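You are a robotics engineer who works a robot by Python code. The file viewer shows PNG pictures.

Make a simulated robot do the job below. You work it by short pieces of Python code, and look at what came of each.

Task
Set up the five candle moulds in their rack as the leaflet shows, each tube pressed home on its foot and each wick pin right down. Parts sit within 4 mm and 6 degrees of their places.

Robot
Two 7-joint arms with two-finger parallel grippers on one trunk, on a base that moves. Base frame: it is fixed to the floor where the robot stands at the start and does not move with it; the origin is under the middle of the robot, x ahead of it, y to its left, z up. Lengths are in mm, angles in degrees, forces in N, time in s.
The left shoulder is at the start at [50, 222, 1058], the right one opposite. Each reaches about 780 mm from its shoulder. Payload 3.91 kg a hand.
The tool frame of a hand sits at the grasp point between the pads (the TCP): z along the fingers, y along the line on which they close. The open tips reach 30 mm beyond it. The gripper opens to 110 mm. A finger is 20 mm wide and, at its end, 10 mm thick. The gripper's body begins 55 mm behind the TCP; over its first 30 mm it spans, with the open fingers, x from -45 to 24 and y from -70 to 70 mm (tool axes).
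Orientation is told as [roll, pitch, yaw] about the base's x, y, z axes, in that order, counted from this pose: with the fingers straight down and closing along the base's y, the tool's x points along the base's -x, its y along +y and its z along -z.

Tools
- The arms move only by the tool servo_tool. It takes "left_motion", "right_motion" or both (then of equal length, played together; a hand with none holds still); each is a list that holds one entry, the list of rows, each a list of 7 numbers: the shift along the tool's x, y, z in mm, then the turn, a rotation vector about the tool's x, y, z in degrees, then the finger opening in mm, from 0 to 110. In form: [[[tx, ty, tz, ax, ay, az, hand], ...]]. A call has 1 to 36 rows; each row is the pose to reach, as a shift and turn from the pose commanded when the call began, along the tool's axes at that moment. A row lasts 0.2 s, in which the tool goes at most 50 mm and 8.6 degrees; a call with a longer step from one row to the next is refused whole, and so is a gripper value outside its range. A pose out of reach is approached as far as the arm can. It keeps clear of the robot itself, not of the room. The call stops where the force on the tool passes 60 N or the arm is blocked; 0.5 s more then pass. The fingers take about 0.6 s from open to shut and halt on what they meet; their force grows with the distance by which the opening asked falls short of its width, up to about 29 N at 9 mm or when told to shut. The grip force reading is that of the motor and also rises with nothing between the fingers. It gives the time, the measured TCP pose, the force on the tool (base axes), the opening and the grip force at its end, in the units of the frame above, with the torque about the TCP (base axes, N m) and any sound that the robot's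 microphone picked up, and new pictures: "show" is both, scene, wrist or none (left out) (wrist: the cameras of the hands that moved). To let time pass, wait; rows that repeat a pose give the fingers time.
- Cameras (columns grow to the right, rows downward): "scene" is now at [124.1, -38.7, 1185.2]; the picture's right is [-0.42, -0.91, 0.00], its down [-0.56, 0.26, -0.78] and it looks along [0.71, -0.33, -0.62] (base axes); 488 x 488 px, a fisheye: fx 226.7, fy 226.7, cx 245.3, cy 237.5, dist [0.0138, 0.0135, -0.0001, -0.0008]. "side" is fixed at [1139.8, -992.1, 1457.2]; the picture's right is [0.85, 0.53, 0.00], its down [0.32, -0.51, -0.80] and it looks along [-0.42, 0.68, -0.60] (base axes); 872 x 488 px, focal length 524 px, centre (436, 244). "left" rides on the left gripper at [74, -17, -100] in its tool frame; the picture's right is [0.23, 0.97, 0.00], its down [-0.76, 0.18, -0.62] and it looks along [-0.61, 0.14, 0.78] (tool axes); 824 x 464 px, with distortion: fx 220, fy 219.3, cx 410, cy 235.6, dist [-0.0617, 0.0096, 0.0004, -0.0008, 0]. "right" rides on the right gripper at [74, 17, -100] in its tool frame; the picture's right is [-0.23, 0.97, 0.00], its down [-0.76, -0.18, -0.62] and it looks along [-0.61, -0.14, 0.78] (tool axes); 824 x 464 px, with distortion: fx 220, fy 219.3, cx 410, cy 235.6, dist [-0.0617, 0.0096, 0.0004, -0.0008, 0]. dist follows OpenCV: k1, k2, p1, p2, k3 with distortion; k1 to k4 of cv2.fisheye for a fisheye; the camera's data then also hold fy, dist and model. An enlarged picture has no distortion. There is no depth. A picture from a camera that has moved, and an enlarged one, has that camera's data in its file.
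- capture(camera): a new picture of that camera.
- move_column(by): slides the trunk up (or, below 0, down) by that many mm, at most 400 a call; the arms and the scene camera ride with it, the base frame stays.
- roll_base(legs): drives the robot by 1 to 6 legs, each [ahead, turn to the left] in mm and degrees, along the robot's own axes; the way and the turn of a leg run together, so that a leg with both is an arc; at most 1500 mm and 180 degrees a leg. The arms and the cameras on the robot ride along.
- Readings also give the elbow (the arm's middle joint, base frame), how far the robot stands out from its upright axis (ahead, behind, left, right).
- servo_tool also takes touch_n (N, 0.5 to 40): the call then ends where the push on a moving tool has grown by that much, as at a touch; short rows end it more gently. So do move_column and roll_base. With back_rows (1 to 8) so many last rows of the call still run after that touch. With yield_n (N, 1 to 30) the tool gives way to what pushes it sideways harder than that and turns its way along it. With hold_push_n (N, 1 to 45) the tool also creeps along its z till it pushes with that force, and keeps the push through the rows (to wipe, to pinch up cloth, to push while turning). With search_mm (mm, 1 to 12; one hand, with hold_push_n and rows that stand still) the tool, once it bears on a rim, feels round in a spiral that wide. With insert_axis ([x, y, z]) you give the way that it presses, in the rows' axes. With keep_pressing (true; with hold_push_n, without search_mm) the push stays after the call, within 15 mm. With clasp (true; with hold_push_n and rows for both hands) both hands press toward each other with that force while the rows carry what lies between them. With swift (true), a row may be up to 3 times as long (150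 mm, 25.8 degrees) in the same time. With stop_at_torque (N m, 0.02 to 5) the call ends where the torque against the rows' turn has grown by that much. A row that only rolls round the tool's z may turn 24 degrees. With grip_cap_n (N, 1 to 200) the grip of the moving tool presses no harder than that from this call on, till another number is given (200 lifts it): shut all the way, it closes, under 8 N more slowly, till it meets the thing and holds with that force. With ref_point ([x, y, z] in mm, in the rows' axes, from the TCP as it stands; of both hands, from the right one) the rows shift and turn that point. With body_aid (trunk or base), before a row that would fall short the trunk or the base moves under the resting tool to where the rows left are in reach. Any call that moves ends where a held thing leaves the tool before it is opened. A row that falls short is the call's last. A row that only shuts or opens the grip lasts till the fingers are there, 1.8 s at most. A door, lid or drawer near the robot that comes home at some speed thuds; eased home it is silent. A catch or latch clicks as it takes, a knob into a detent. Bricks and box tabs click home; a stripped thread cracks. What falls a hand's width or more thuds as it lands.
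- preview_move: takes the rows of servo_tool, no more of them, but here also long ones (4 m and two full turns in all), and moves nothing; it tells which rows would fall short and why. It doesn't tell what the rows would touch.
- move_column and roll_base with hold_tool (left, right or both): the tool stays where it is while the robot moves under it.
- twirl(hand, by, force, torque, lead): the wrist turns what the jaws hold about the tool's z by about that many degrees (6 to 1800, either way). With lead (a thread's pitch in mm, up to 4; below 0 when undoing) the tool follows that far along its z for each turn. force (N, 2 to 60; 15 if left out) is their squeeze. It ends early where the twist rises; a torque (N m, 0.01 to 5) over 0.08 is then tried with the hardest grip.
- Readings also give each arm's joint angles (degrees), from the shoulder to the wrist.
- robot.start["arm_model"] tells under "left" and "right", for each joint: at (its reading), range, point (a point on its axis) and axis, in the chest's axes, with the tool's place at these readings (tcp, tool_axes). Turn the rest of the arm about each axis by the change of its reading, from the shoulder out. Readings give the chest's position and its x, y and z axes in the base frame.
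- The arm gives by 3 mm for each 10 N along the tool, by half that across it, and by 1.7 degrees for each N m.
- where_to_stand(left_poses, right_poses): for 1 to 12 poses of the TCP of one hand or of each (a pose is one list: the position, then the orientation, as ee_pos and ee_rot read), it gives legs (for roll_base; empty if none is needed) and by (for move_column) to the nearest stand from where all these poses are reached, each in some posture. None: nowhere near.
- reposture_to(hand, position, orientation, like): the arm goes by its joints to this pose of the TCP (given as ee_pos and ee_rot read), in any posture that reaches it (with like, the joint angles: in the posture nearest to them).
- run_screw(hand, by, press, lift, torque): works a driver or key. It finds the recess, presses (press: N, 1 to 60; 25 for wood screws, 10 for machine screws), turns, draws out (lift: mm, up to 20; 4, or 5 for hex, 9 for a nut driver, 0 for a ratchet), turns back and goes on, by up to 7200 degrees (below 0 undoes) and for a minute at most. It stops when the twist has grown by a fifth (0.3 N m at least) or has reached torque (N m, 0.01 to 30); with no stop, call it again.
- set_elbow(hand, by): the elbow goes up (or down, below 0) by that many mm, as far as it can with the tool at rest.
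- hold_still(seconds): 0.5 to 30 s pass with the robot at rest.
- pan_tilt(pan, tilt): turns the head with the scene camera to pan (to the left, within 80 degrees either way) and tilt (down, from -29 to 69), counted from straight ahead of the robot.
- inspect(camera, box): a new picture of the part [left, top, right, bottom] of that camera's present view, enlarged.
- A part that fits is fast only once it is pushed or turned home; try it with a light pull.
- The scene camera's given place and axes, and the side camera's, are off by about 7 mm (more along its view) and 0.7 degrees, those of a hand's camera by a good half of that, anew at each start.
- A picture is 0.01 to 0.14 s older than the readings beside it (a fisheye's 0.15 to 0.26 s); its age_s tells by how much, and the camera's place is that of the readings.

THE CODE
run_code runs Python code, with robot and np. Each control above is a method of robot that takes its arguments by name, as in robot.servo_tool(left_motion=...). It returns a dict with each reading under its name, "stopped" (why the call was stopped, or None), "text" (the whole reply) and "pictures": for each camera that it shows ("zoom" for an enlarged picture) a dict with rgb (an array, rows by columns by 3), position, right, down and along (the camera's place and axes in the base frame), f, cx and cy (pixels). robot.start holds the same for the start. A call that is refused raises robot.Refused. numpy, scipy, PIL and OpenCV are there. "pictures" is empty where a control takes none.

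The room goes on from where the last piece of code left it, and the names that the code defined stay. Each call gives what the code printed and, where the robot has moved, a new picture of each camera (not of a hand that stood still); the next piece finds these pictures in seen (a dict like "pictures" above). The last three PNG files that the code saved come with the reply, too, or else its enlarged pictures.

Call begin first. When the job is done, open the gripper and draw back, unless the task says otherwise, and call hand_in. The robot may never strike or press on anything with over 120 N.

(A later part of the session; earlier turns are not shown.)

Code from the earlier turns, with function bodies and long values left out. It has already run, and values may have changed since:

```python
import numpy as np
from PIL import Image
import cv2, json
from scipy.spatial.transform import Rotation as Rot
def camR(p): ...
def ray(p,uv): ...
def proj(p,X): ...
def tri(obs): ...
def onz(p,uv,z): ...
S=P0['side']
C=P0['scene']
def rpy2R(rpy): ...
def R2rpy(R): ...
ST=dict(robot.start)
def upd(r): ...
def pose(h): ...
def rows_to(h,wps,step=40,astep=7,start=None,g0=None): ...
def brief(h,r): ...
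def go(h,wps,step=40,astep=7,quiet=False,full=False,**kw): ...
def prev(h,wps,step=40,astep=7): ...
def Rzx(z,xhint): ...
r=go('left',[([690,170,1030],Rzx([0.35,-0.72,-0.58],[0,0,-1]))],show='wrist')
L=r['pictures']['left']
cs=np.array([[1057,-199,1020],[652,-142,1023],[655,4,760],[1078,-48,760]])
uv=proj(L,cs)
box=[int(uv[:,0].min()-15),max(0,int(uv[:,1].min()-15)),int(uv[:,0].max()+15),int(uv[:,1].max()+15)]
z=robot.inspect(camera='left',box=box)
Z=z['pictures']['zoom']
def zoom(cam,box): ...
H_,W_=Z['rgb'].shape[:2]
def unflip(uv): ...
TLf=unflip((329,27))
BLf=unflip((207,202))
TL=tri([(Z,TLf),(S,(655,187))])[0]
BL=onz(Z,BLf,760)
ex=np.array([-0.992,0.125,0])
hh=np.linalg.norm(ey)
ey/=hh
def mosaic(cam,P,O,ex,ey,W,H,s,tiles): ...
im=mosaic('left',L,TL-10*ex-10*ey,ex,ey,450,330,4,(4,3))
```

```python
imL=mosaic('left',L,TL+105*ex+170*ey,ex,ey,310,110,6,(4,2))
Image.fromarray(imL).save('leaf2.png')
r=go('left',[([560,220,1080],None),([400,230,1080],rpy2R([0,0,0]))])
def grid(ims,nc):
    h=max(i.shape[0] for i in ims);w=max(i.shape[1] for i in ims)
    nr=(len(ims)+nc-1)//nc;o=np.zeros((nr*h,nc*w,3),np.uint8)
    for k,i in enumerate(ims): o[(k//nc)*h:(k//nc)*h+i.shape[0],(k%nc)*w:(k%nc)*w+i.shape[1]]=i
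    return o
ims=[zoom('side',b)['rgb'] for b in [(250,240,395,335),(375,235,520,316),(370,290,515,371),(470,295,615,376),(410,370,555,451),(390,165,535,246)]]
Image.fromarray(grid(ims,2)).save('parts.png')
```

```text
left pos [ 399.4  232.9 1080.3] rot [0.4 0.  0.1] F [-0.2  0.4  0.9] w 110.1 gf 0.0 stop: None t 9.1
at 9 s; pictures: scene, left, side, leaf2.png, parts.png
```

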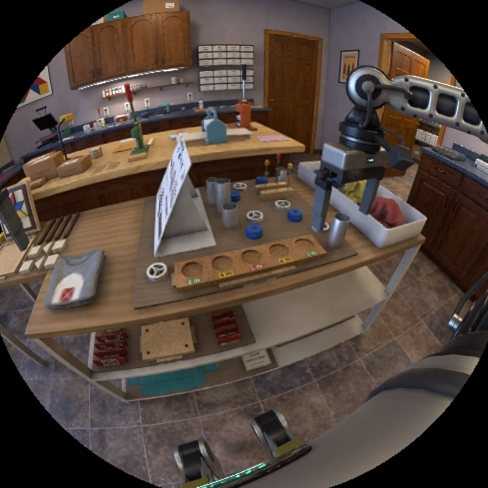

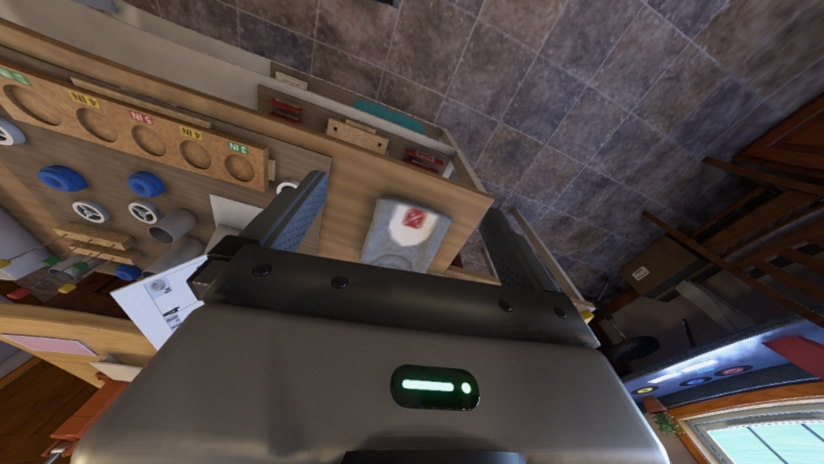

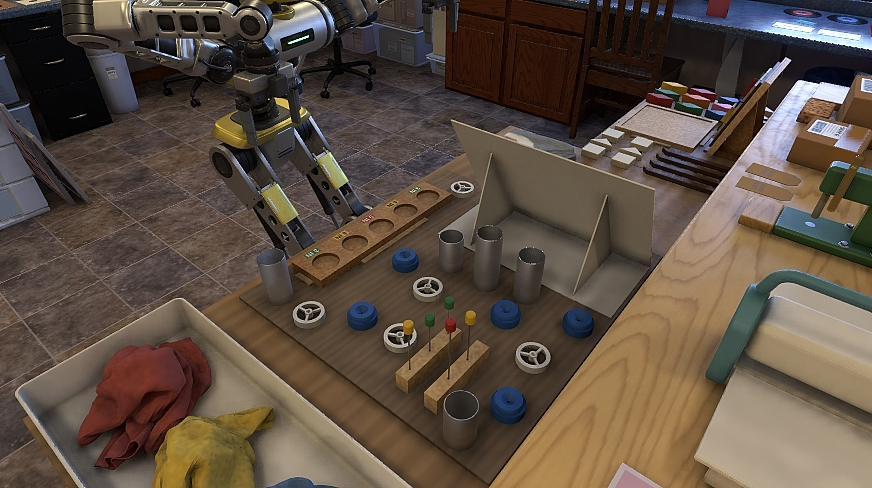

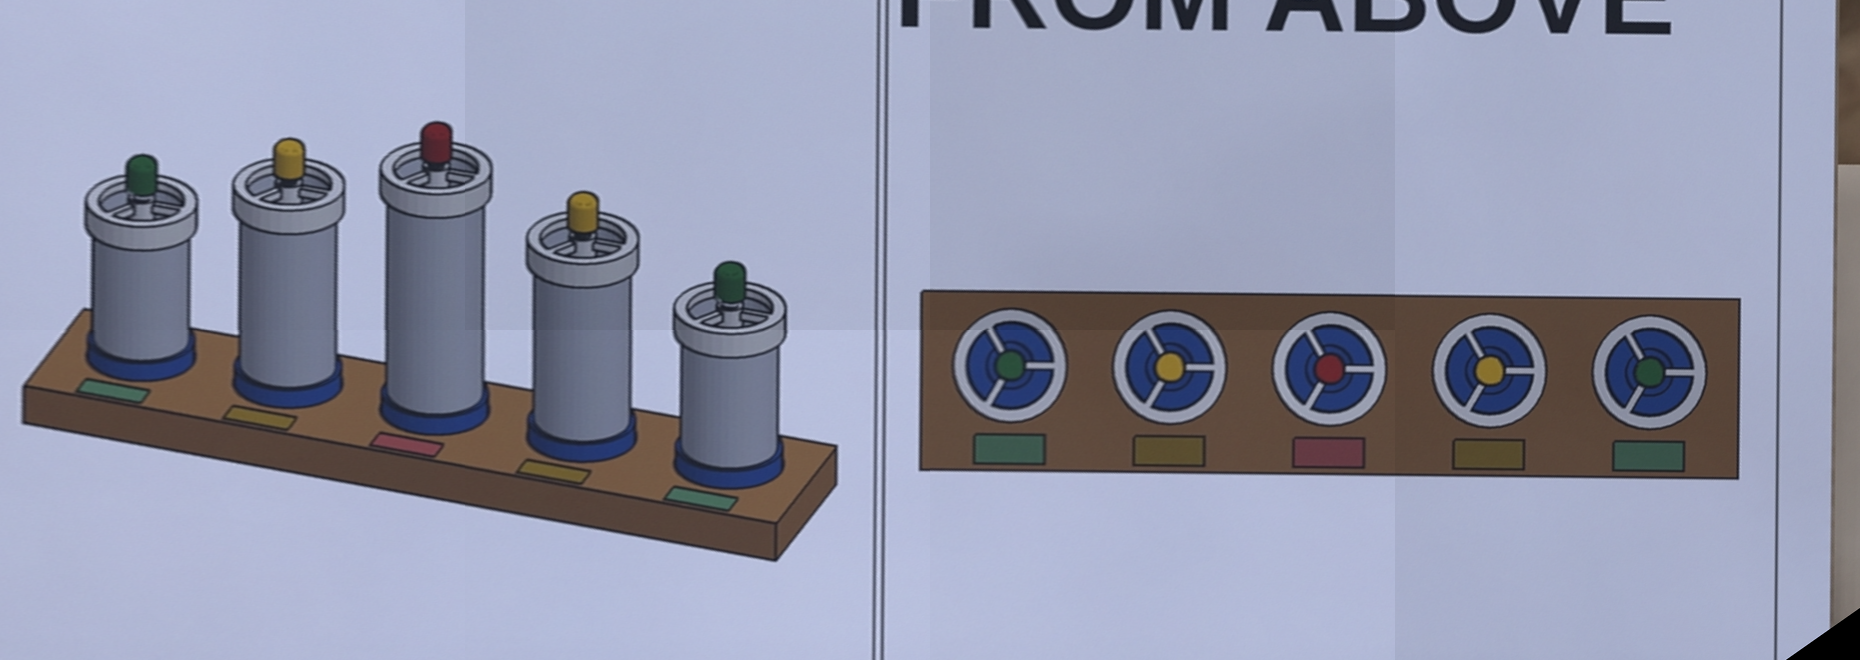

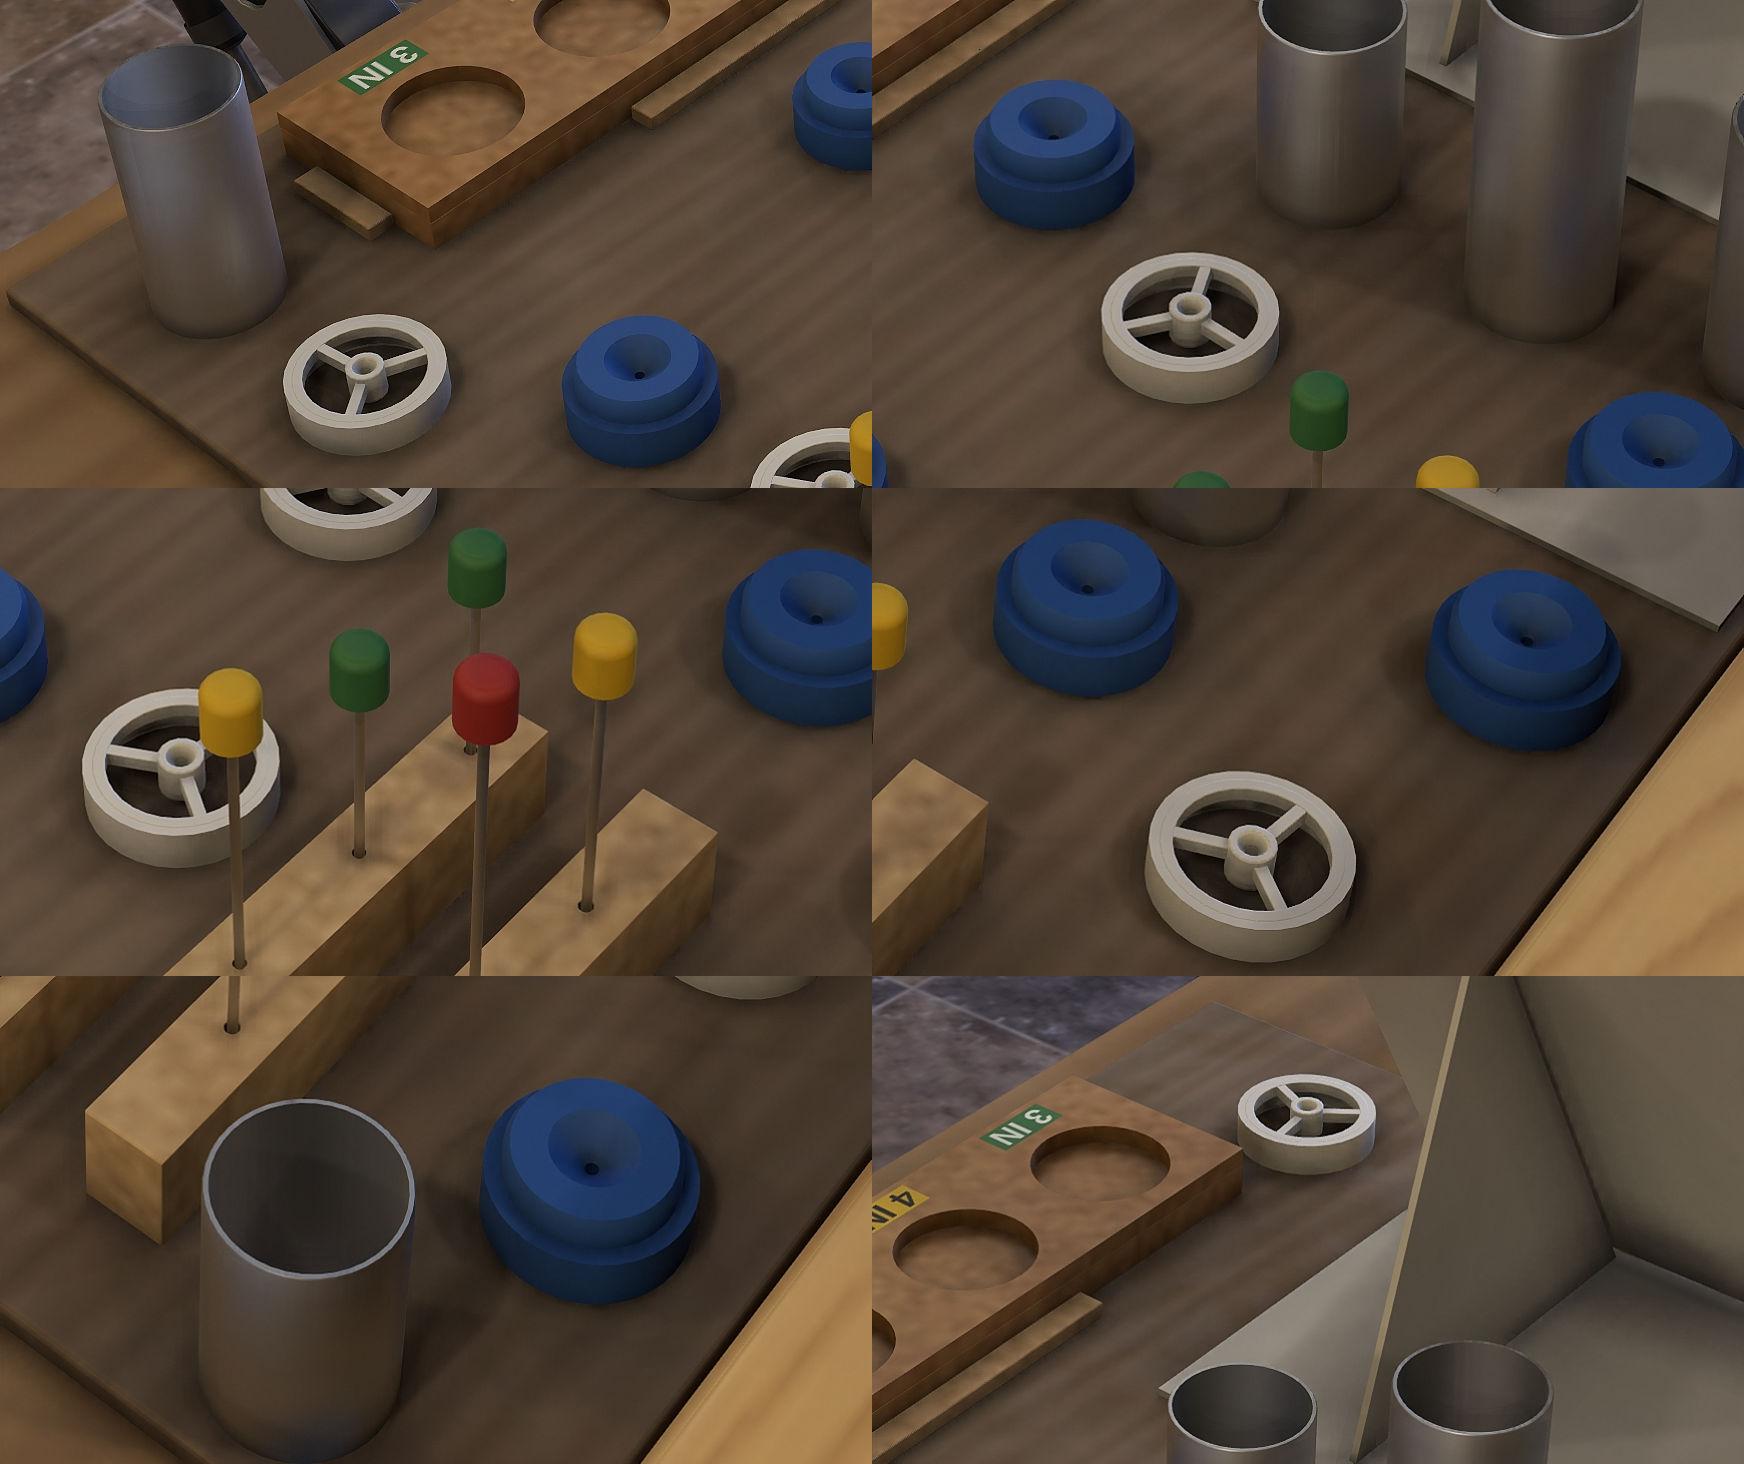

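```python
for p in [(515,-405,800),(660,-475,780),(752,-482,780),(812,-267,860),(884,-334,780),(1003,-284,780),(973,-512,780),(934,-592,820)]:
    for pit in [0,-20,-40,-60,-75]:
        t=robot.where_to_stand(right_poses=[[*p,0,pit,0]])
        print(p,pit,t['text'].replace('\n',' '))
```

```text
(515, -405, 800) 0 legs: [[75.0, 0.0]] by: 0.0
(515, -405, 800) -20 legs: [] by: 0.0
(515, -405, 800) -40 legs: [] by: 0.0
(515, -405, 800) -60 legs: [] by: 0.0
(515, -405, 800) -75 legs: [] by: 0.0
(660, -475, 780) 0 legs: [[0.0, -63.4], [167.7, 0.0], [0.0, 93.4]] by: 0.0
(660, -475, 780) -20 legs: [[0.0, -45.0], [106.1, 0.0], [0.0, 60.0]] by: 0.0
(660, -475, 780) -40 legs: [[0.0, -45.0], [106.1, 0.0], [0.0, 45.0]] by: 0.0
(660, -475, 780) -60 legs: [[0.0, -45.0], [106.1, 0.0], [0.0, 45.0]] by: 0.0
(660, -475, 780) -75 legs: [[0.0, -45.0], [106.1, 0.0], [0.0, 45.0]] by: 0.0
(752, -482, 780) 0 legs: [[0.0, -78.7], [382.4, 0.0], [0.0, 138.7]] by: 0.0
(752, -482, 780) -20 legs: [[0.0, -71.6], [237.2, 0.0], [0.0, 101.6]] by: -100.0
(752, -482, 780) -40 legs: [[0.0, -63.4], [167.7, 0.0], [0.0, 78.4]] by: -100.0
(752, -482, 780) -60 legs: [[0.0, -45.0], [106.1, 0.0], [0.0, 60.0]] by: -100.0
(752, -482, 780) -75 legs: [[0.0, -45.0], [106.1, 0.0], [0.0, 60.0]] by: -100.0
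(812, -267, 860) 0 legs: [[0.0, 26.6], [167.7, 0.0], [0.0, 3.4]] by: 0.0
(812, -267, 860) -20 legs: [[0.0, 26.6], [167.7, 0.0], [0.0, 3.4]] by: 0.0
(812, -267, 860) -40 legs: [[0.0, 26.6], [167.7, 0.0], [0.0, -11.6]] by: 0.0
(812, -267, 860) -60 legs: [[0.0, 26.6], [167.7, 0.0], [0.0, -26.6]] by: -100.0
(812, -267, 860) -75 legs: [[0.0, 26.6], [167.7, 0.0], [0.0, -26.6]] by: 0.0
(884, -334, 780) 0 legs: None by: None
(884, -334, 780) -20 legs: [[0.0, -71.6], [237.2, 0.0], [0.0, 131.6]] by: -100.0
(884, -334, 780) -40 legs: [[0.0, -71.6], [237.2, 0.0], [0.0, 131.6]] by: -100.0
(884, -334, 780) -60 legs: [[0.0, 26.6], [167.7, 0.0], [0.0, 3.4]] by: -200.0
(884, -334, 780) -75 legs: [[0.0, 26.6], [167.7, 0.0], [0.0, 3.4]] by: -200.0
(1003, -284, 780) 0 legs: None by: None
(1003, -284, 780) -20 legs: None by: None
(1003, -284, 780) -40 legs: None by: None
(1003, -284, 780) -60 legs: [[0.0, -63.4], [167.7, 0.0], [0.0, 123.4]] by: -200.0
(1003, -284, 780) -75 legs: [[0.0, 26.6], [167.7, 0.0], [0.0, 3.4]] by: -200.0
(973, -512, 780) 0 legs: None by: None
(973, -512, 780) -20 legs: None by: None
(973, -512, 780) -40 legs: [[0.0, -81.9], [530.3, 0.0], [0.0, 171.9]] by: -100.0
(973, -512, 780) -60 legs: [[0.0, -78.7], [382.4, 0.0], [0.0, 138.7]] by: -200.0
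(973, -512, 780) -75 legs: [[0.0, -78.7], [382.4, 0.0], [0.0, 138.7]] by: -200.0
(934, -592, 820) 0 legs: None by: None
(934, -592, 820) -20 legs: None by: None
(934, -592, 820) -40 legs: [[0.0, -80.5], [456.2, 0.0], [0.0, 140.5]] by: -100.0
(934, -592, 820) -60 legs: [[0.0, -80.5], [456.2, 0.0], [0.0, 140.5]] by: -100.0
(934, -592, 820) -75 legs: [[0.0, -80.5], [456.2, 0.0], [0.0, 140.5]] by: -100.0
at 9 s; pictures: scene, side
```

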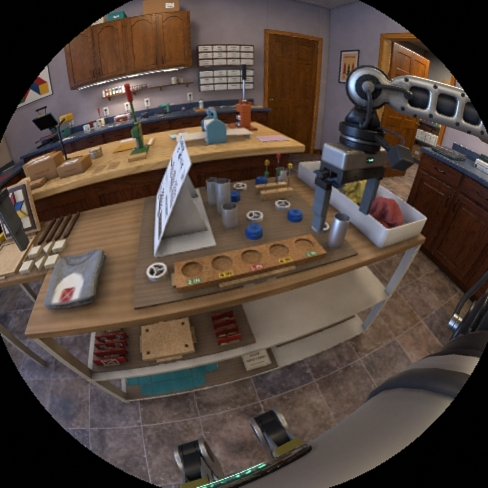

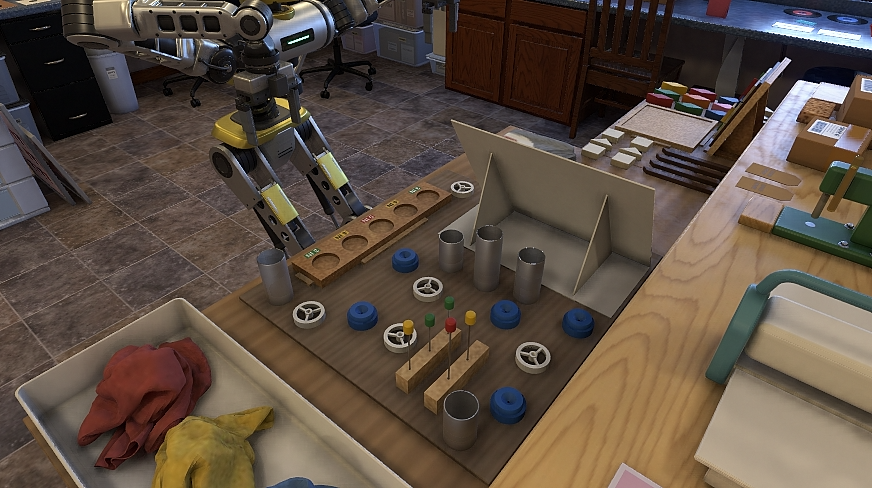

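```python
r=go('left',[([380,230,1080],rpy2R([0,45,0]))],show='wrist')
L1=r['pictures']['left']
a=zoom('side',(200,30,345,111))['rgb']
b=zoom('scene',(300,60,440,240))['rgb']
Image.fromarray(grid([a,b],2)).save('hand.png')
```

```text
left pos [ 382.3  229.8 1078. ] rot [-0.7 39.3 -0.5] F [ 0.5 -0.7 -0.4] w 110.1 gf 0.1 stop: None t 10.8
at 11 s; pictures: scene, left, side, hand.png
```

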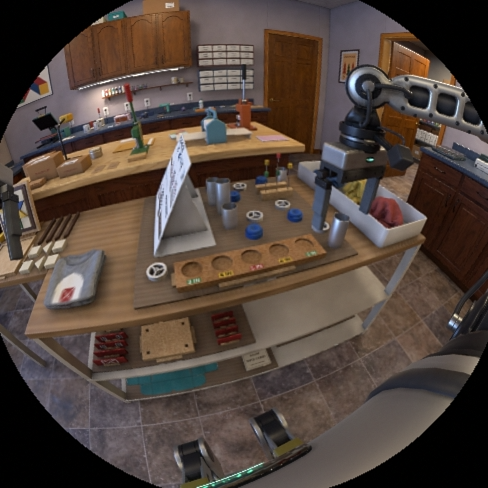

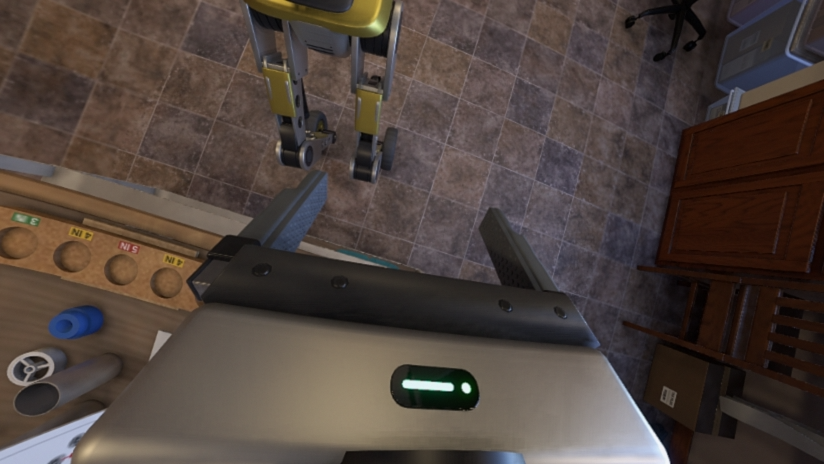

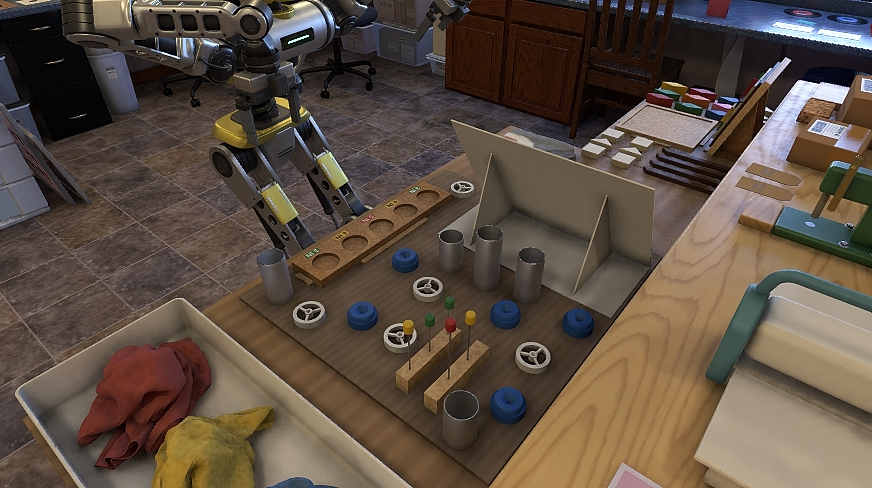

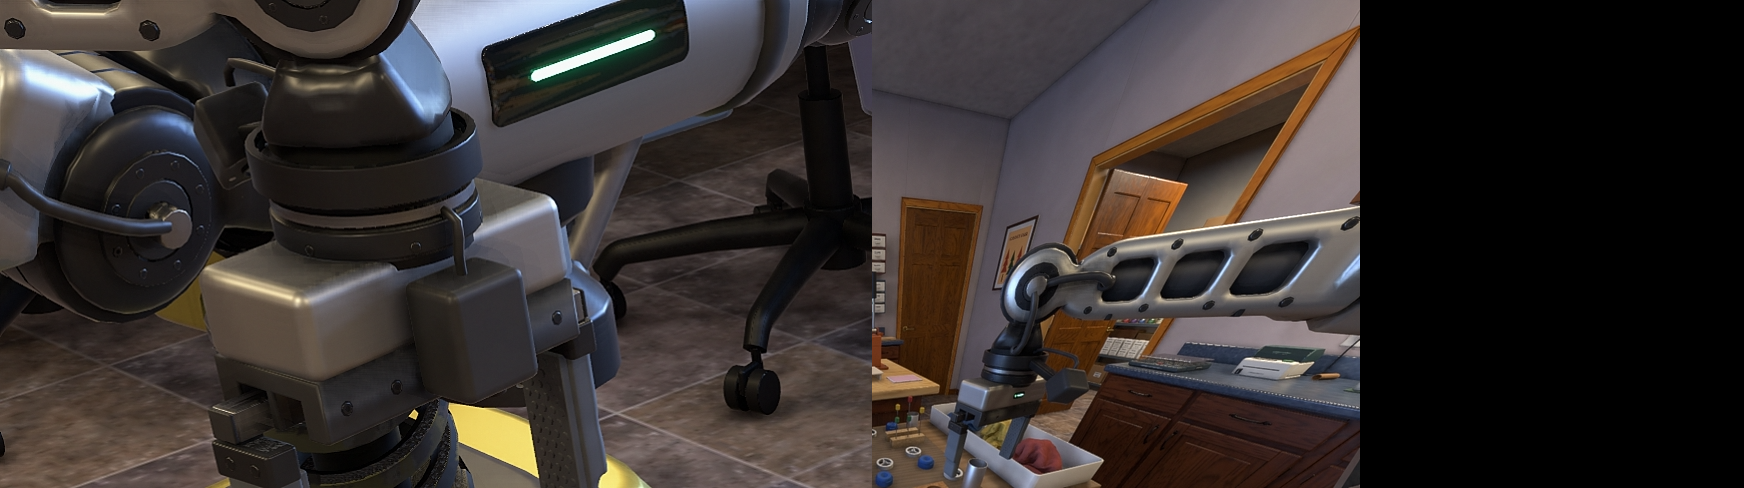

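```python
C=seen['scene'];S=seen['side']
print('lknee',tri([(L1,(366,166)),(C,(192,458))]))
print('rknee',tri([(L1,(294,152)),(C,(269,428))]))
print('lwheel outer',onz(L1,(397,150),100),onz(L1,(392,170),60),onz(L1,(395,128),100))
print('pelvis L front',tri([(L1,(383,30)),(S,(300,104))]))
Zl=zoom('left',(220,0,440,200))
Image.fromarray(Zl['rgb']).save('legs.png')
for uv in [(27,334),(100,329),(200,314),(300,286),(421,241)]: print('edge',onz(C,uv,750))
for uv in [(0,165),(100,185),(190,208)]: print('edge L1',onz(L1,uv,750))
for uv in [(260,275),(100,370),(30,410)]: print('edge S',onz(S,uv,750))
r=upd(robot.pan_tilt(pan=-15,tilt=65))
```

```text
lknee (array([146.2, 121.3, 405.3]), [1.6, 1.6])
rknee (array([ 147.5, -129.7,  407.7]), [3.6, 3.6])
lwheel outer [-58.7 220.9 100. ] [ 36.  214.5  60. ] [-169.7  190.6  100. ]
pelvis L front (array([-42.8, 136.8, 792.7]), [22.9, 22.9])
edge [492.9 423.  750. ]
edge [453.3 183.7 750. ]
edge [415.1 -60.4 750. ]
edge [ 389.4 -311.6  750. ]
edge [ 329.8 -859.1  750. ]
edge L1 [ 379.5 -472.6  750. ]
edge L1 [ 384.1 -324.4  750. ]
edge L1 [ 397.8 -155.8  750. ]
edge S [ 396.4 -481.7  750. ]
edge S [ 351.7 -799.5  750. ]
edge S [ 333.9 -903.5  750. ]
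at 12 s; pictures: scene, side, legs.png
```

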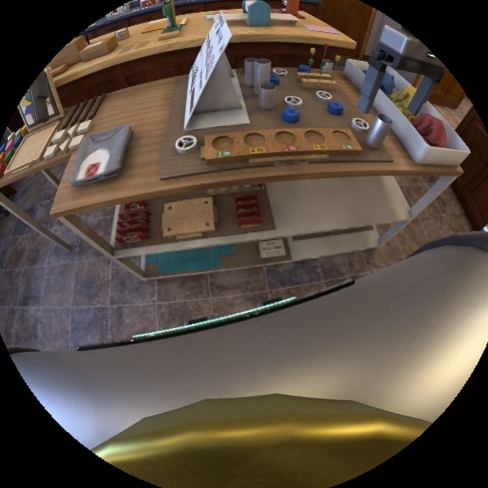

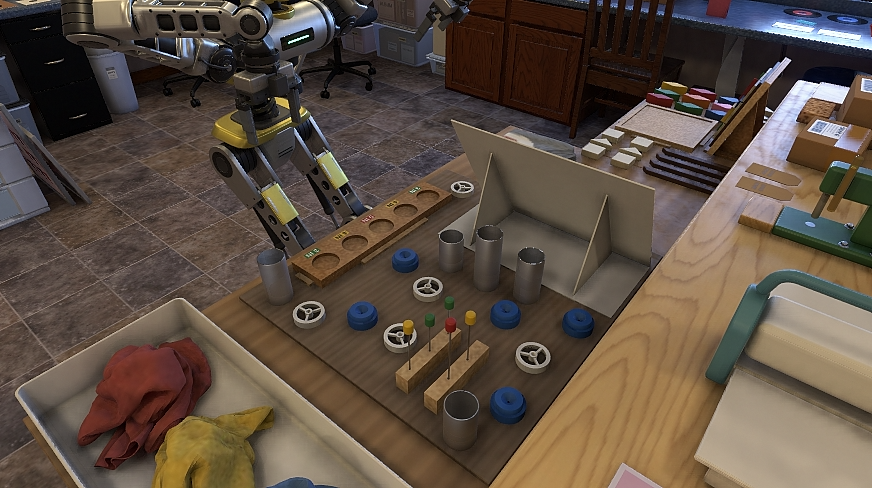

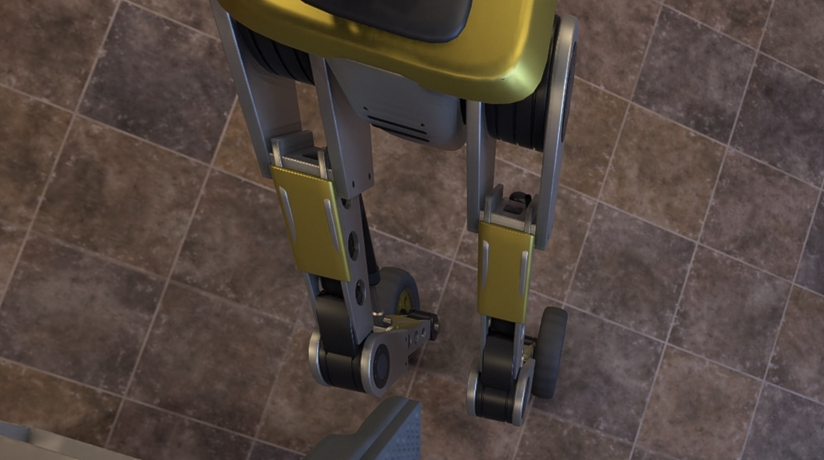

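```python
import time
r=upd(robot.pan_tilt(pan=-25,tilt=40))
r=go('left',[([300,260,1080],rpy2R([0,0,0]))])
CAL=[]
def snap(h='right',box=(204,0,616,232)):
    r=upd(robot.hold_still(seconds=0.5))
    Zz=zoom(h,box)
    p,R=pose(h)
    Zz['tcp']=p;Zz['R']=R
    return Zz
poses=[([480,-330,1000],[0,0,0]),([540,-300,990],[0,-20,0]),([500,-420,1000],[15,-10,-30]),([520,-380,980],[0,0,-70]),([540,-300,1000],[15,0,-110]),([540,-330,980],[0,0,-150]),([520,-330,1000],[0,0,-180]),([520,-250,1000],[0,18,-180]),([500,-400,1010],[-15,0,-200])]
for p,o in poses:
    t0=time.time()
    r=go('right',[(p,rpy2R(o))])
    Zz=snap();CAL.append(Zz)
    print('  cam in tool',Zz['R'].T@(Zz['position']-Zz['tcp']),np.degrees(Rot.from_matrix(Zz['R'].T@camR(Zz)).as_rotvec()),ST['right_joint angles'],round(time.time()-t0,1))
Image.fromarray(grid([cv2.resize(c['rgb'],None,fx=.7,fy=.7,interpolation=cv2.INTER_AREA) for c in CAL],3)).save('cal.png')
```

```text
left pos [ 300.6  259.4 1081.4] rot [ 0.3 -0.5  0.3] F [ 0.4 -0.4  0.1] w 110.1 gf 0.1 stop: None t 15.0
right pos [ 481.  -331.6 1000.6] rot [0.  0.2 0.1] F [ 0.  -0.9  0.8] w 109.7 gf 0.1 stop: None t 16.2
  cam in tool [ 75.9  18.  -99.7] [-27.4 -34.5  98.9] [-41.5, 135.2, 39.4, 83.8, -56.5, 83.3, -158.1] 3.0
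right pos [ 539.5 -299.   989.5] rot [  0.  -19.9  -0.1] F [ 0.6 -0.7  0.6] w 109.7 gf 0.2 stop: None t 17.7
  cam in tool [  74.2   17.5 -100.4] [-27.4 -34.6  98.7] [-42.8, 136.9, 39.7, 89.1, -67.0, 61.4, -148.7] 2.7
right pos [ 499.7 -418.5 1000.1] rot [ 15.2 -10.2 -30. ] F [ 1.  -0.5 -0.6] w 109.7 gf 0.0 stop: None t 19.6
  cam in tool [  74.2   17.2 -100.1] [-27.6 -34.6  98.7] [-36.9, 120.5, 36.0, 81.1, -60.1, 71.8, -143.1] 2.8
right pos [ 519.9 -380.5  981.2] rot [  0.    0.  -70.2] F [-0.1  0.6  0.3] w 109.7 gf 0.1 stop: None t 21.9
  cam in tool [  73.6   16.6 -101.8] [-27.5 -34.5  98.7] [-46.7, 140.7, 31.1, 67.8, -49.4, 80.1, -102.3] 3.3
right pos [ 541.7 -298.1  998.9] rot [  15.     0.  -109.9] F [ 0.6  0.6 -0.2] w 109.7 gf 0.0 stop: None t 24.1
  cam in tool [  74.    19.  -101.9] [-27.4 -34.7  98.8] [-44.9, 142.0, 41.5, 82.7, -65.0, 70.3, -40.8] 3.0
right pos [ 539.9 -331.7  980.7] rot [  -0.2   -0.4 -150.6] F [-0.4  0.3 -0.5] w 109.7 gf 0.0 stop: None t 26.4
  cam in tool [  72.7   17.1 -100.2] [-27.5 -34.7  98.9] [-52.3, 145.0, 39.3, 65.0, -51.4, 82.3, -16.3] 2.7
right pos [ 520.  -330.6 1000.5] rot [  -0.2    0.  -180. ] F [ 0.4 -0.8  0.4] w 109.7 gf 0.0 stop: None t 28.2
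  cam in tool [ 74.3  16.1 -99.8] [-27.5 -34.5  98.8] [-46.5, 143.0, 37.1, 71.3, -50.6, 82.2, 15.4] 2.4
right pos [ 518.6 -250.4  999.1] rot [ -0.3  17.8 179.8] F [-0.1  0.1 -0.1] w 109.7 gf 0.1 stop: None t 29.7
  cam in tool [  74.4   16.4 -102.1] [-27.4 -34.4  98.8] [-42.3, 139.8, 44.1, 93.7, -66.9, 64.9, 39.2] 2.3
right pos [ 499.4 -396.9 1010.8] rot [-14.9   0.2 159.8] F [ 0.2  0.  -0.9] w 109.7 gf 0.1 stop: None t 31.6
  cam in tool [  75.9   16.3 -100.3] [-27.4 -34.4  98.7] [-45.5, 126.8, 43.2, 69.3, -50.8, 84.5, 25.4] 2.8
at 32 s; pictures: scene, right, left, side, cal.png
```

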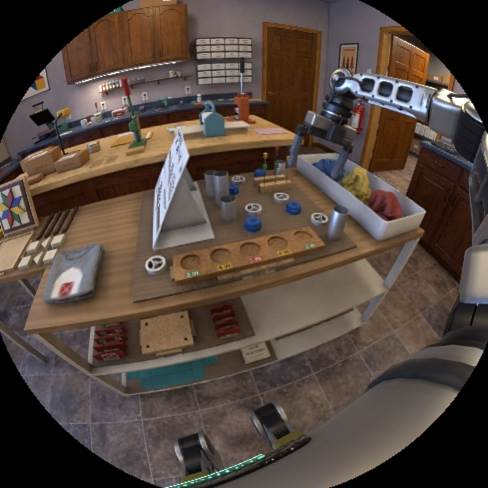

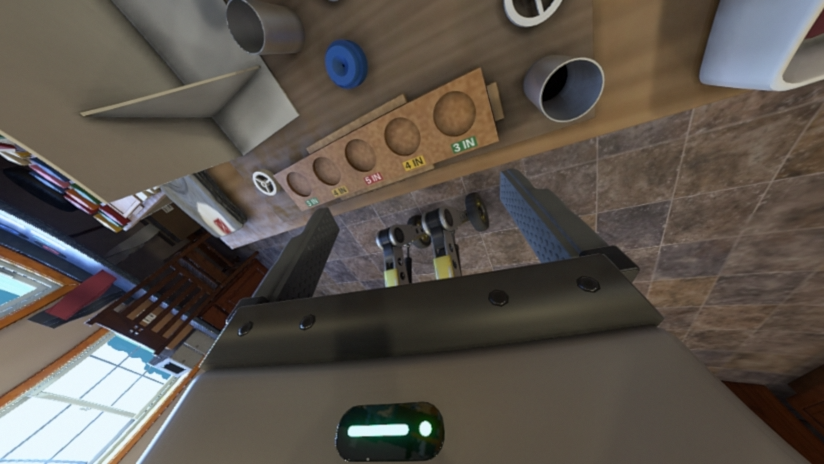

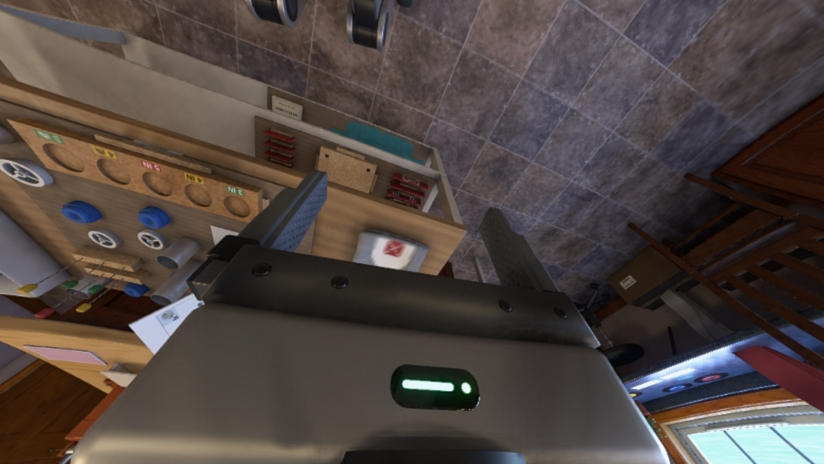

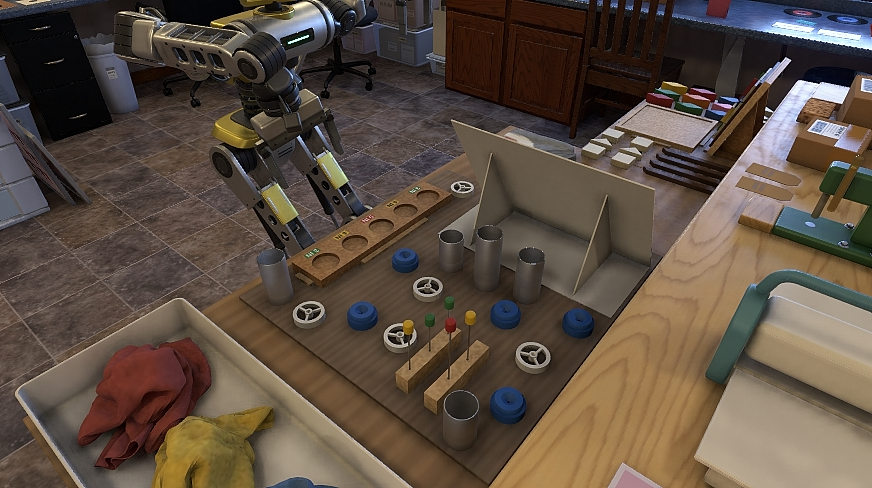

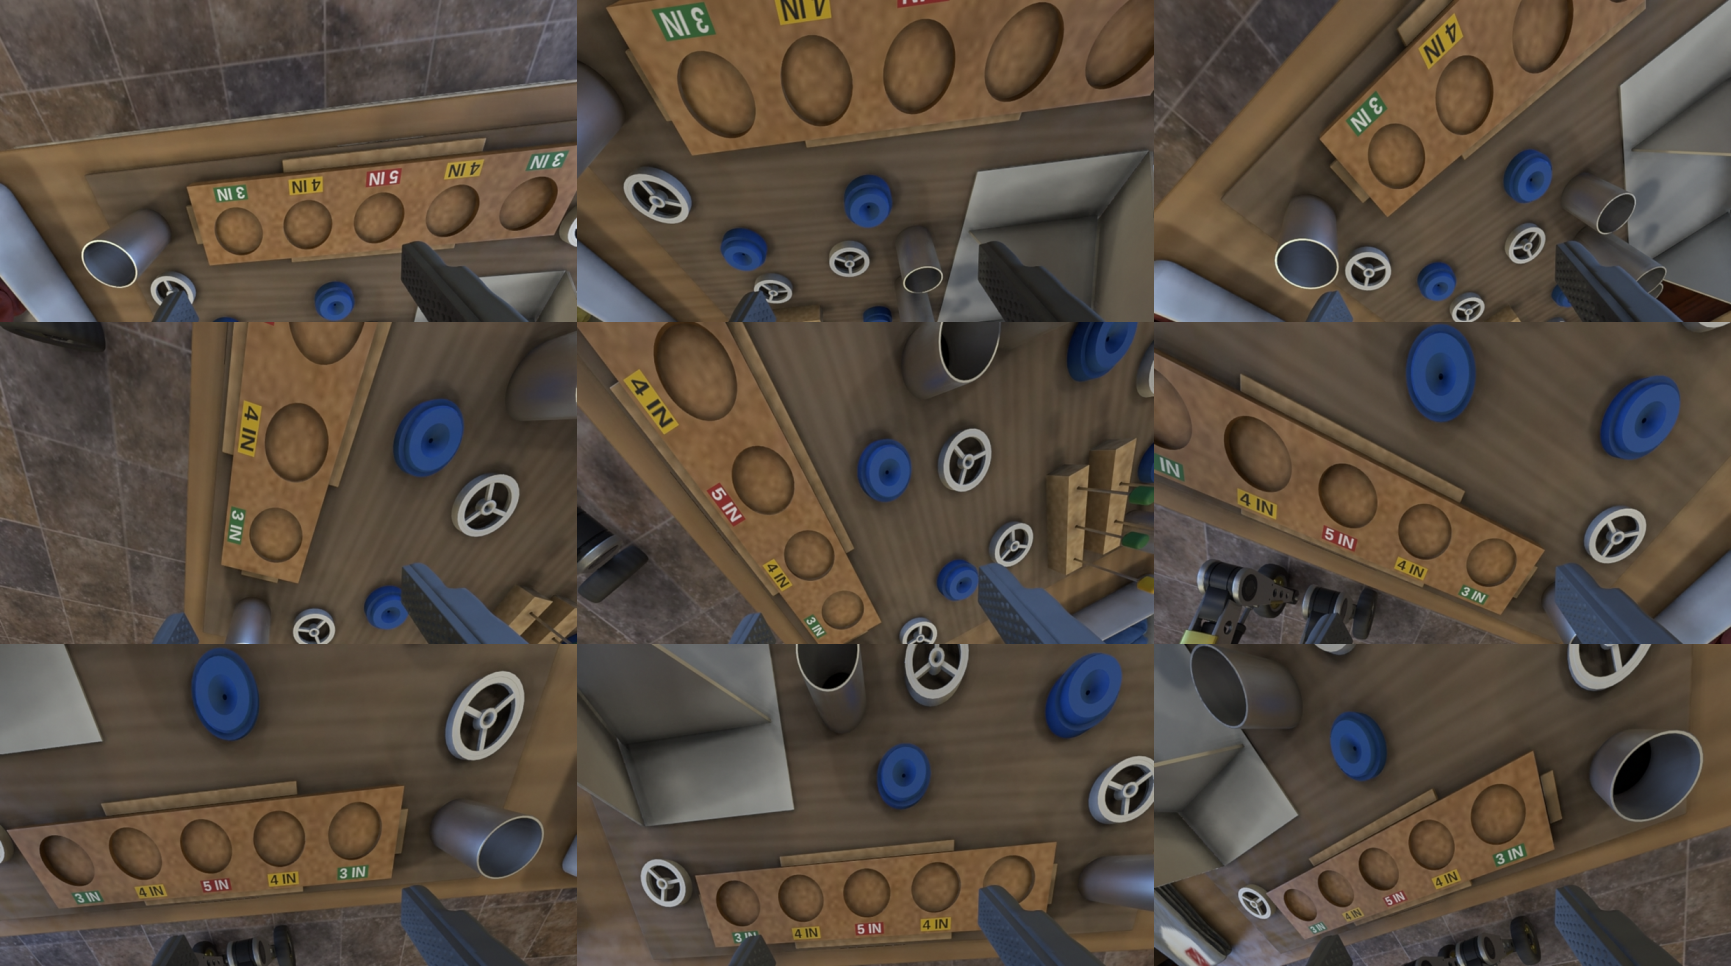

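```python
from scipy.optimize import least_squares
def ortho(P,x0,x1,y0,y1,z,s):
    # picture: up = +x, right = -y
    ys=y1-np.arange(int((y1-y0)*s))/s; xs=x1-np.arange(int((x1-x0)*s))/s
    Y,X=np.meshgrid(ys,xs)
    W=np.stack([X,Y,np.full_like(X,z)],-1).reshape(-1,3)
    m=proj(P,W).reshape(X.shape+(2,)).astype(np.float32)
    dep=((W-P['position'])@np.array(P['along'])).reshape(X.shape)
    m[dep<=1]=-100
    return cv2.remap(P['rgb'],m[...,0],m[...,1],cv2.INTER_CUBIC)
B=(440,660,-470,-20);s=2.5
OR=[ortho(c,*B,780,s) for c in CAL]
Image.fromarray(grid([cv2.resize(o,None,fx=.55,fy=.55,interpolation=cv2.INTER_AREA) for o in OR],3)).save('cal.png')
```

```text
at 32 s; pictures: cal.png
```

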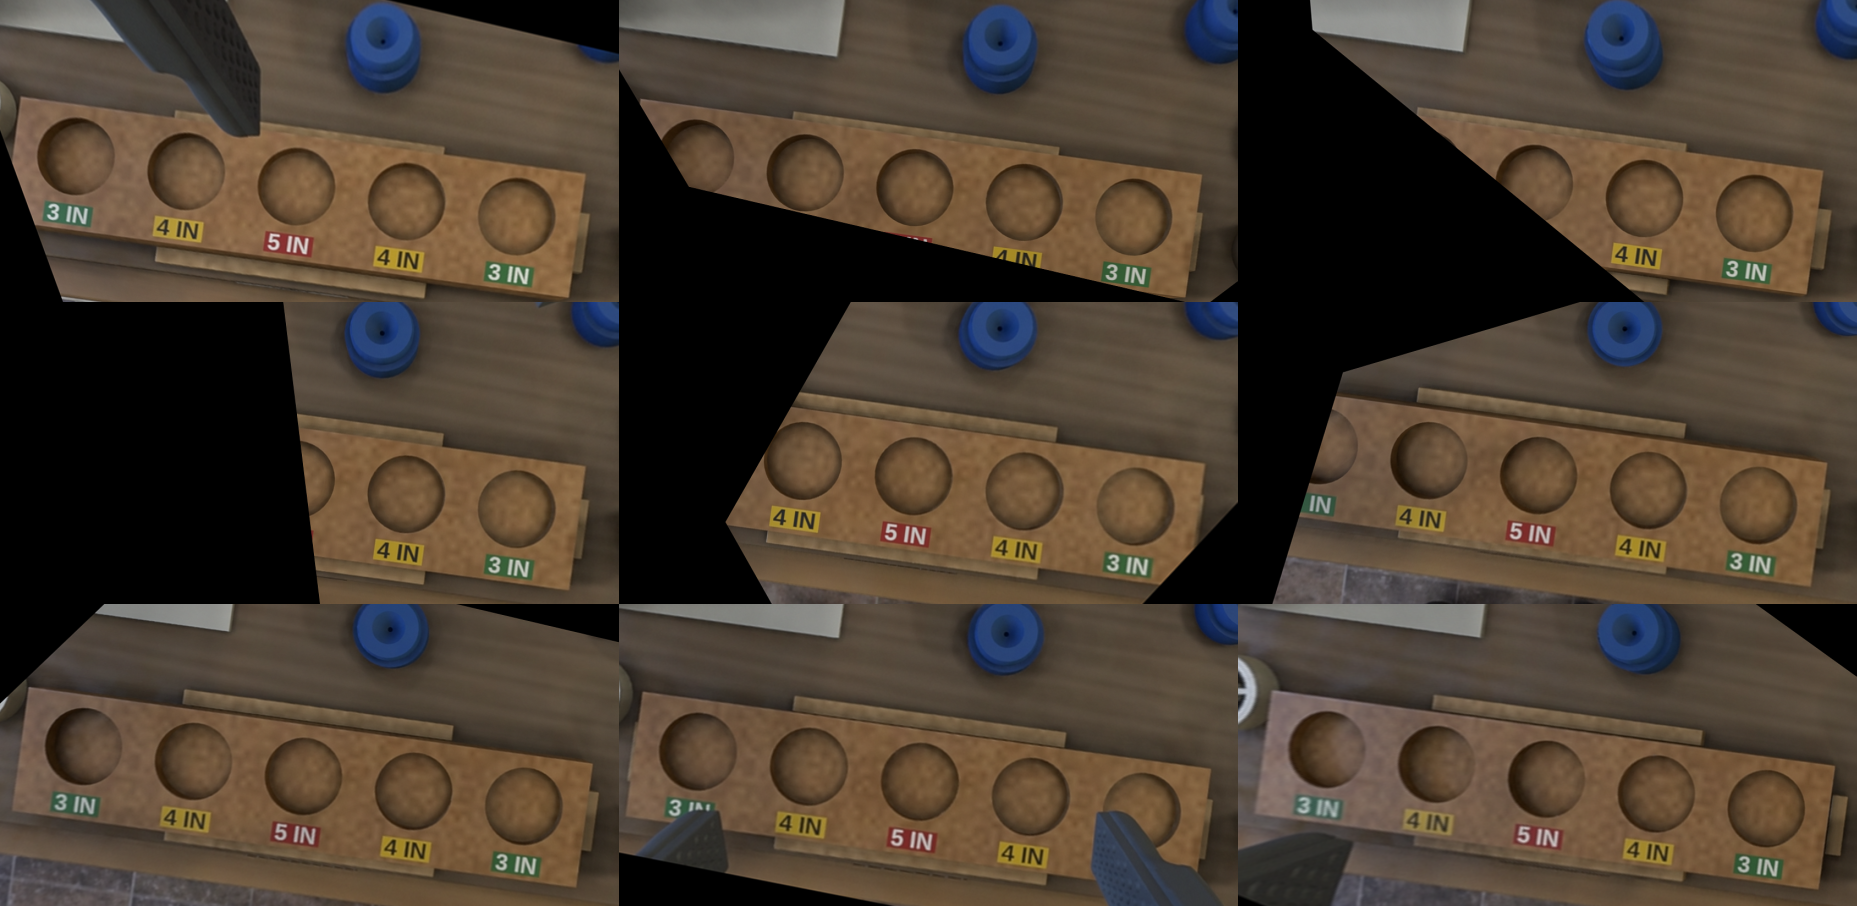

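```python
def o2w(uv,B,s,z): return np.array([B[1]-uv[1]/s,B[3]-uv[0]/s,z])
def w2o(X,B,s): return np.array([(B[3]-X[1])*s,(B[1]-X[0])*s])
def gray(a): return cv2.GaussianBlur(cv2.cvtColor(a,cv2.COLOR_RGB2GRAY).astype(np.float32),(0,0),1.0)
def match(ref,im,uv,hw,hh,sr):
    u,v=int(round(uv[0])),int(round(uv[1]))
    T=ref[v-hh:v+hh+1,u-hw:u+hw+1]
    pad=sr+max(hw,hh)+2
    I=cv2.copyMakeBorder(im,pad,pad,pad,pad,cv2.BORDER_CONSTANT,value=0)
    Sx=I[v+pad-hh-sr:v+pad+hh+sr+1,u+pad-hw-sr:u+pad+hw+sr+1]
    M=cv2.matchTemplate(Sx,T,cv2.TM_CCOEFF_NORMED)
    j,i=np.unravel_index(M.argmax(),M.shape)
    if i in(0,2*sr) or j in(0,2*sr): return None,0
    dx=0.5*(M[j,i-1]-M[j,i+1])/(M[j,i-1]-2*M[j,i]+M[j,i+1]);dy=0.5*(M[j-1,i]-M[j+1,i])/(M[j-1,i]-2*M[j,i]+M[j+1,i])
    return np.array([u+i-sr+dx,v+j-sr+dy]),M[j,i]
G=[gray(o) for o in OR]
labs=[np.array([75+110*k,(804-604)+15*k])/.55 for k in range(5)]
tracks=[]
for lb in labs:
    for du in(-20,20):
        c=lb+[du,du*0.135];tr=[]
        for k,g in enumerate(G):
            m,sc=match(G[6],g,c,24,20,35)
            if m is not None and sc>0.88: tr.append((k,proj(CAL[k],o2w(m,B,s,780))))
        tracks.append(tr)
print([len(t) for t in tracks])
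# dark holes of the feet
def darkdot(P,uv,rad=14):
    g=cv2.GaussianBlur(P['rgb'][...,2].astype(np.float32),(0,0),1.0)
    u,v=int(round(uv[0])),int(round(uv[1]))
    if u<rad or v<rad or u>=g.shape[1]-rad or v>=g.shape[0]-rad: return None
    w=g[v-rad:v+rad+1,u-rad:u+rad+1]
    d=cv2.GaussianBlur(w,(0,0),4)-w
    j,i=np.unravel_index(d.argmax(),d.shape)
    Y,X=np.mgrid[:w.shape[0],:w.shape[1]]
    k=np.clip(d-0.5*d.max(),0,None)*((X-i)**2+(Y-j)**2<36)
    return np.array([u-rad+(k*X).sum()/k.sum(),v-rad+(k*Y).sum()/k.sum()])
tr=[]
for k,uv in enumerate([(383,41),(1000-619,43),(1621-1238,38),(382,333-302),(1000-619,328-302),(1625-1238,328-302),(390,629-604),(1006-619,634-604),(1634-1238,633-604)]):
    q=proj(CAL[k],o2w(np.array(uv)/.55,B,s,780));d=darkdot(CAL[k],q,8);tr.append((k,d))
tracks.append(tr)
tr=[]
for k,uv in [(3,(382,604-322)),(4,(957-577,579-322)),(5,(1643-1154,420-322)),(7,(1095-577,690-644))]:
    d=darkdot(CAL[k],np.array(uv)/.7,8)
    if k in(5,7,4): tr.append((k,d))
tracks.append(tr)
def corr(P,he,dp=None):
    Q=dict(P);Rc=camR(P);pos=np.array(P['position'])+Rc@he[:3]
    Rn=Rc@Rot.from_rotvec(np.radians(he[3:6])).as_matrix()
    if dp is not None:
        pos=pos+dp[:3];Rn=Rot.from_rotvec(np.radians(dp[3:])).as_matrix()@Rn
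    Q['position']=pos;Q['right'],Q['down'],Q['along']=Rn.T
    return Q
X0=np.array([tri([(CAL[k],uv) for k,uv in t])[0] for t in tracks])
def res(x,sp,sr):
    he=x[:6];dp=x[6:6+6*len(CAL)].reshape(-1,6);X=x[6+6*len(CAL):].reshape(-1,3)
    cs=[corr(c,he,d) for c,d in zip(CAL,dp)]
    o=[(proj(cs[k],X[i])-uv)/0.3 for i,t in enumerate(tracks) for k,uv in t]
    return np.r_[np.concatenate(o),(dp[:,:3]/sp).ravel(),(dp[:,3:]/sr).ravel(),he[:3]/4,he[3:]/.4]
np.set_printoptions(precision=2)
for sp,sr in[(0.01,0.001),(0.5,0.05),(1,0.1)]:
    so=least_squares(res,np.r_[np.zeros(6+6*len(CAL)),X0.ravel()],args=(sp,sr),loss='soft_l1')
    n=sum(len(t) for t in tracks)*2
    print(sp,'he',so.x[:6],'rms px',0.3*np.sqrt(np.mean(so.fun[:n]**2)),'sd',np.sqrt(np.diag(np.linalg.inv(so.jac.T@so.jac))[:6]))
print(so.x[6:6+6*len(CAL)].reshape(-1,6));print(so.x[6+6*len(CAL):].reshape(-1,3))
```

```text
[4, 5, 7, 6, 6, 8, 8, 8, 8, 8]
0.01 he [-2.8   0.71  1.85 -0.27  0.25 -0.1 ] rms px 3.102061375210993 sd [0.58 0.51 0.45 0.08 0.08 0.08]
0.5 he [-1.73  2.5   2.3   0.03  0.07 -0.14] rms px 2.996045940178585 sd [0.56 1.17 1.45 0.08 0.14 0.16]
1 he [-1.28  2.24  2.19  0.01 -0.07 -0.04] rms px 2.972028021158676 sd [0.78 1.84 2.28 0.1  0.2  0.22]
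[[ 0.55 -0.17  0.52  0.07  0.   -0.04]
 [ 0.18  0.19 -0.58 -0.14 -0.07  0.34]
 [-0.13 -0.57  1.33  0.03  0.07  0.02]
 [-0.31  0.99 -0.88 -0.01 -0.   -0.1 ]
 [-0.23 -0.11 -1.41 -0.    0.01  0.06]
 [ 0.65  0.67  1.15 -0.1  -0.11  0.05]
 [-0.95 -0.24  0.34  0.04  0.03 -0.04]
 [ 1.64 -0.3  -1.33  0.04 -0.01  0.04]
 [-1.01 -0.15  0.49  0.04  0.03 -0.13]]
[[ 514.29  -49.51  763.52]
 [ 508.73  -75.7   775.56]
 [ 499.55 -140.42  774.48]
 [ 497.14 -156.67  774.57]
 [ 488.57 -221.82  774.47]
 [ 486.06 -238.07  774.21]
 [ 477.06 -303.24  774.25]
 [ 475.03 -319.52  774.19]
 [ 466.02 -384.7   774.22]
 [ 464.01 -400.97  774.24]
 [ 639.29 -299.95  770.43]
 [ 664.12 -479.08  767.99]]
at 32 s; pictures: none, as the robot has not moved
```

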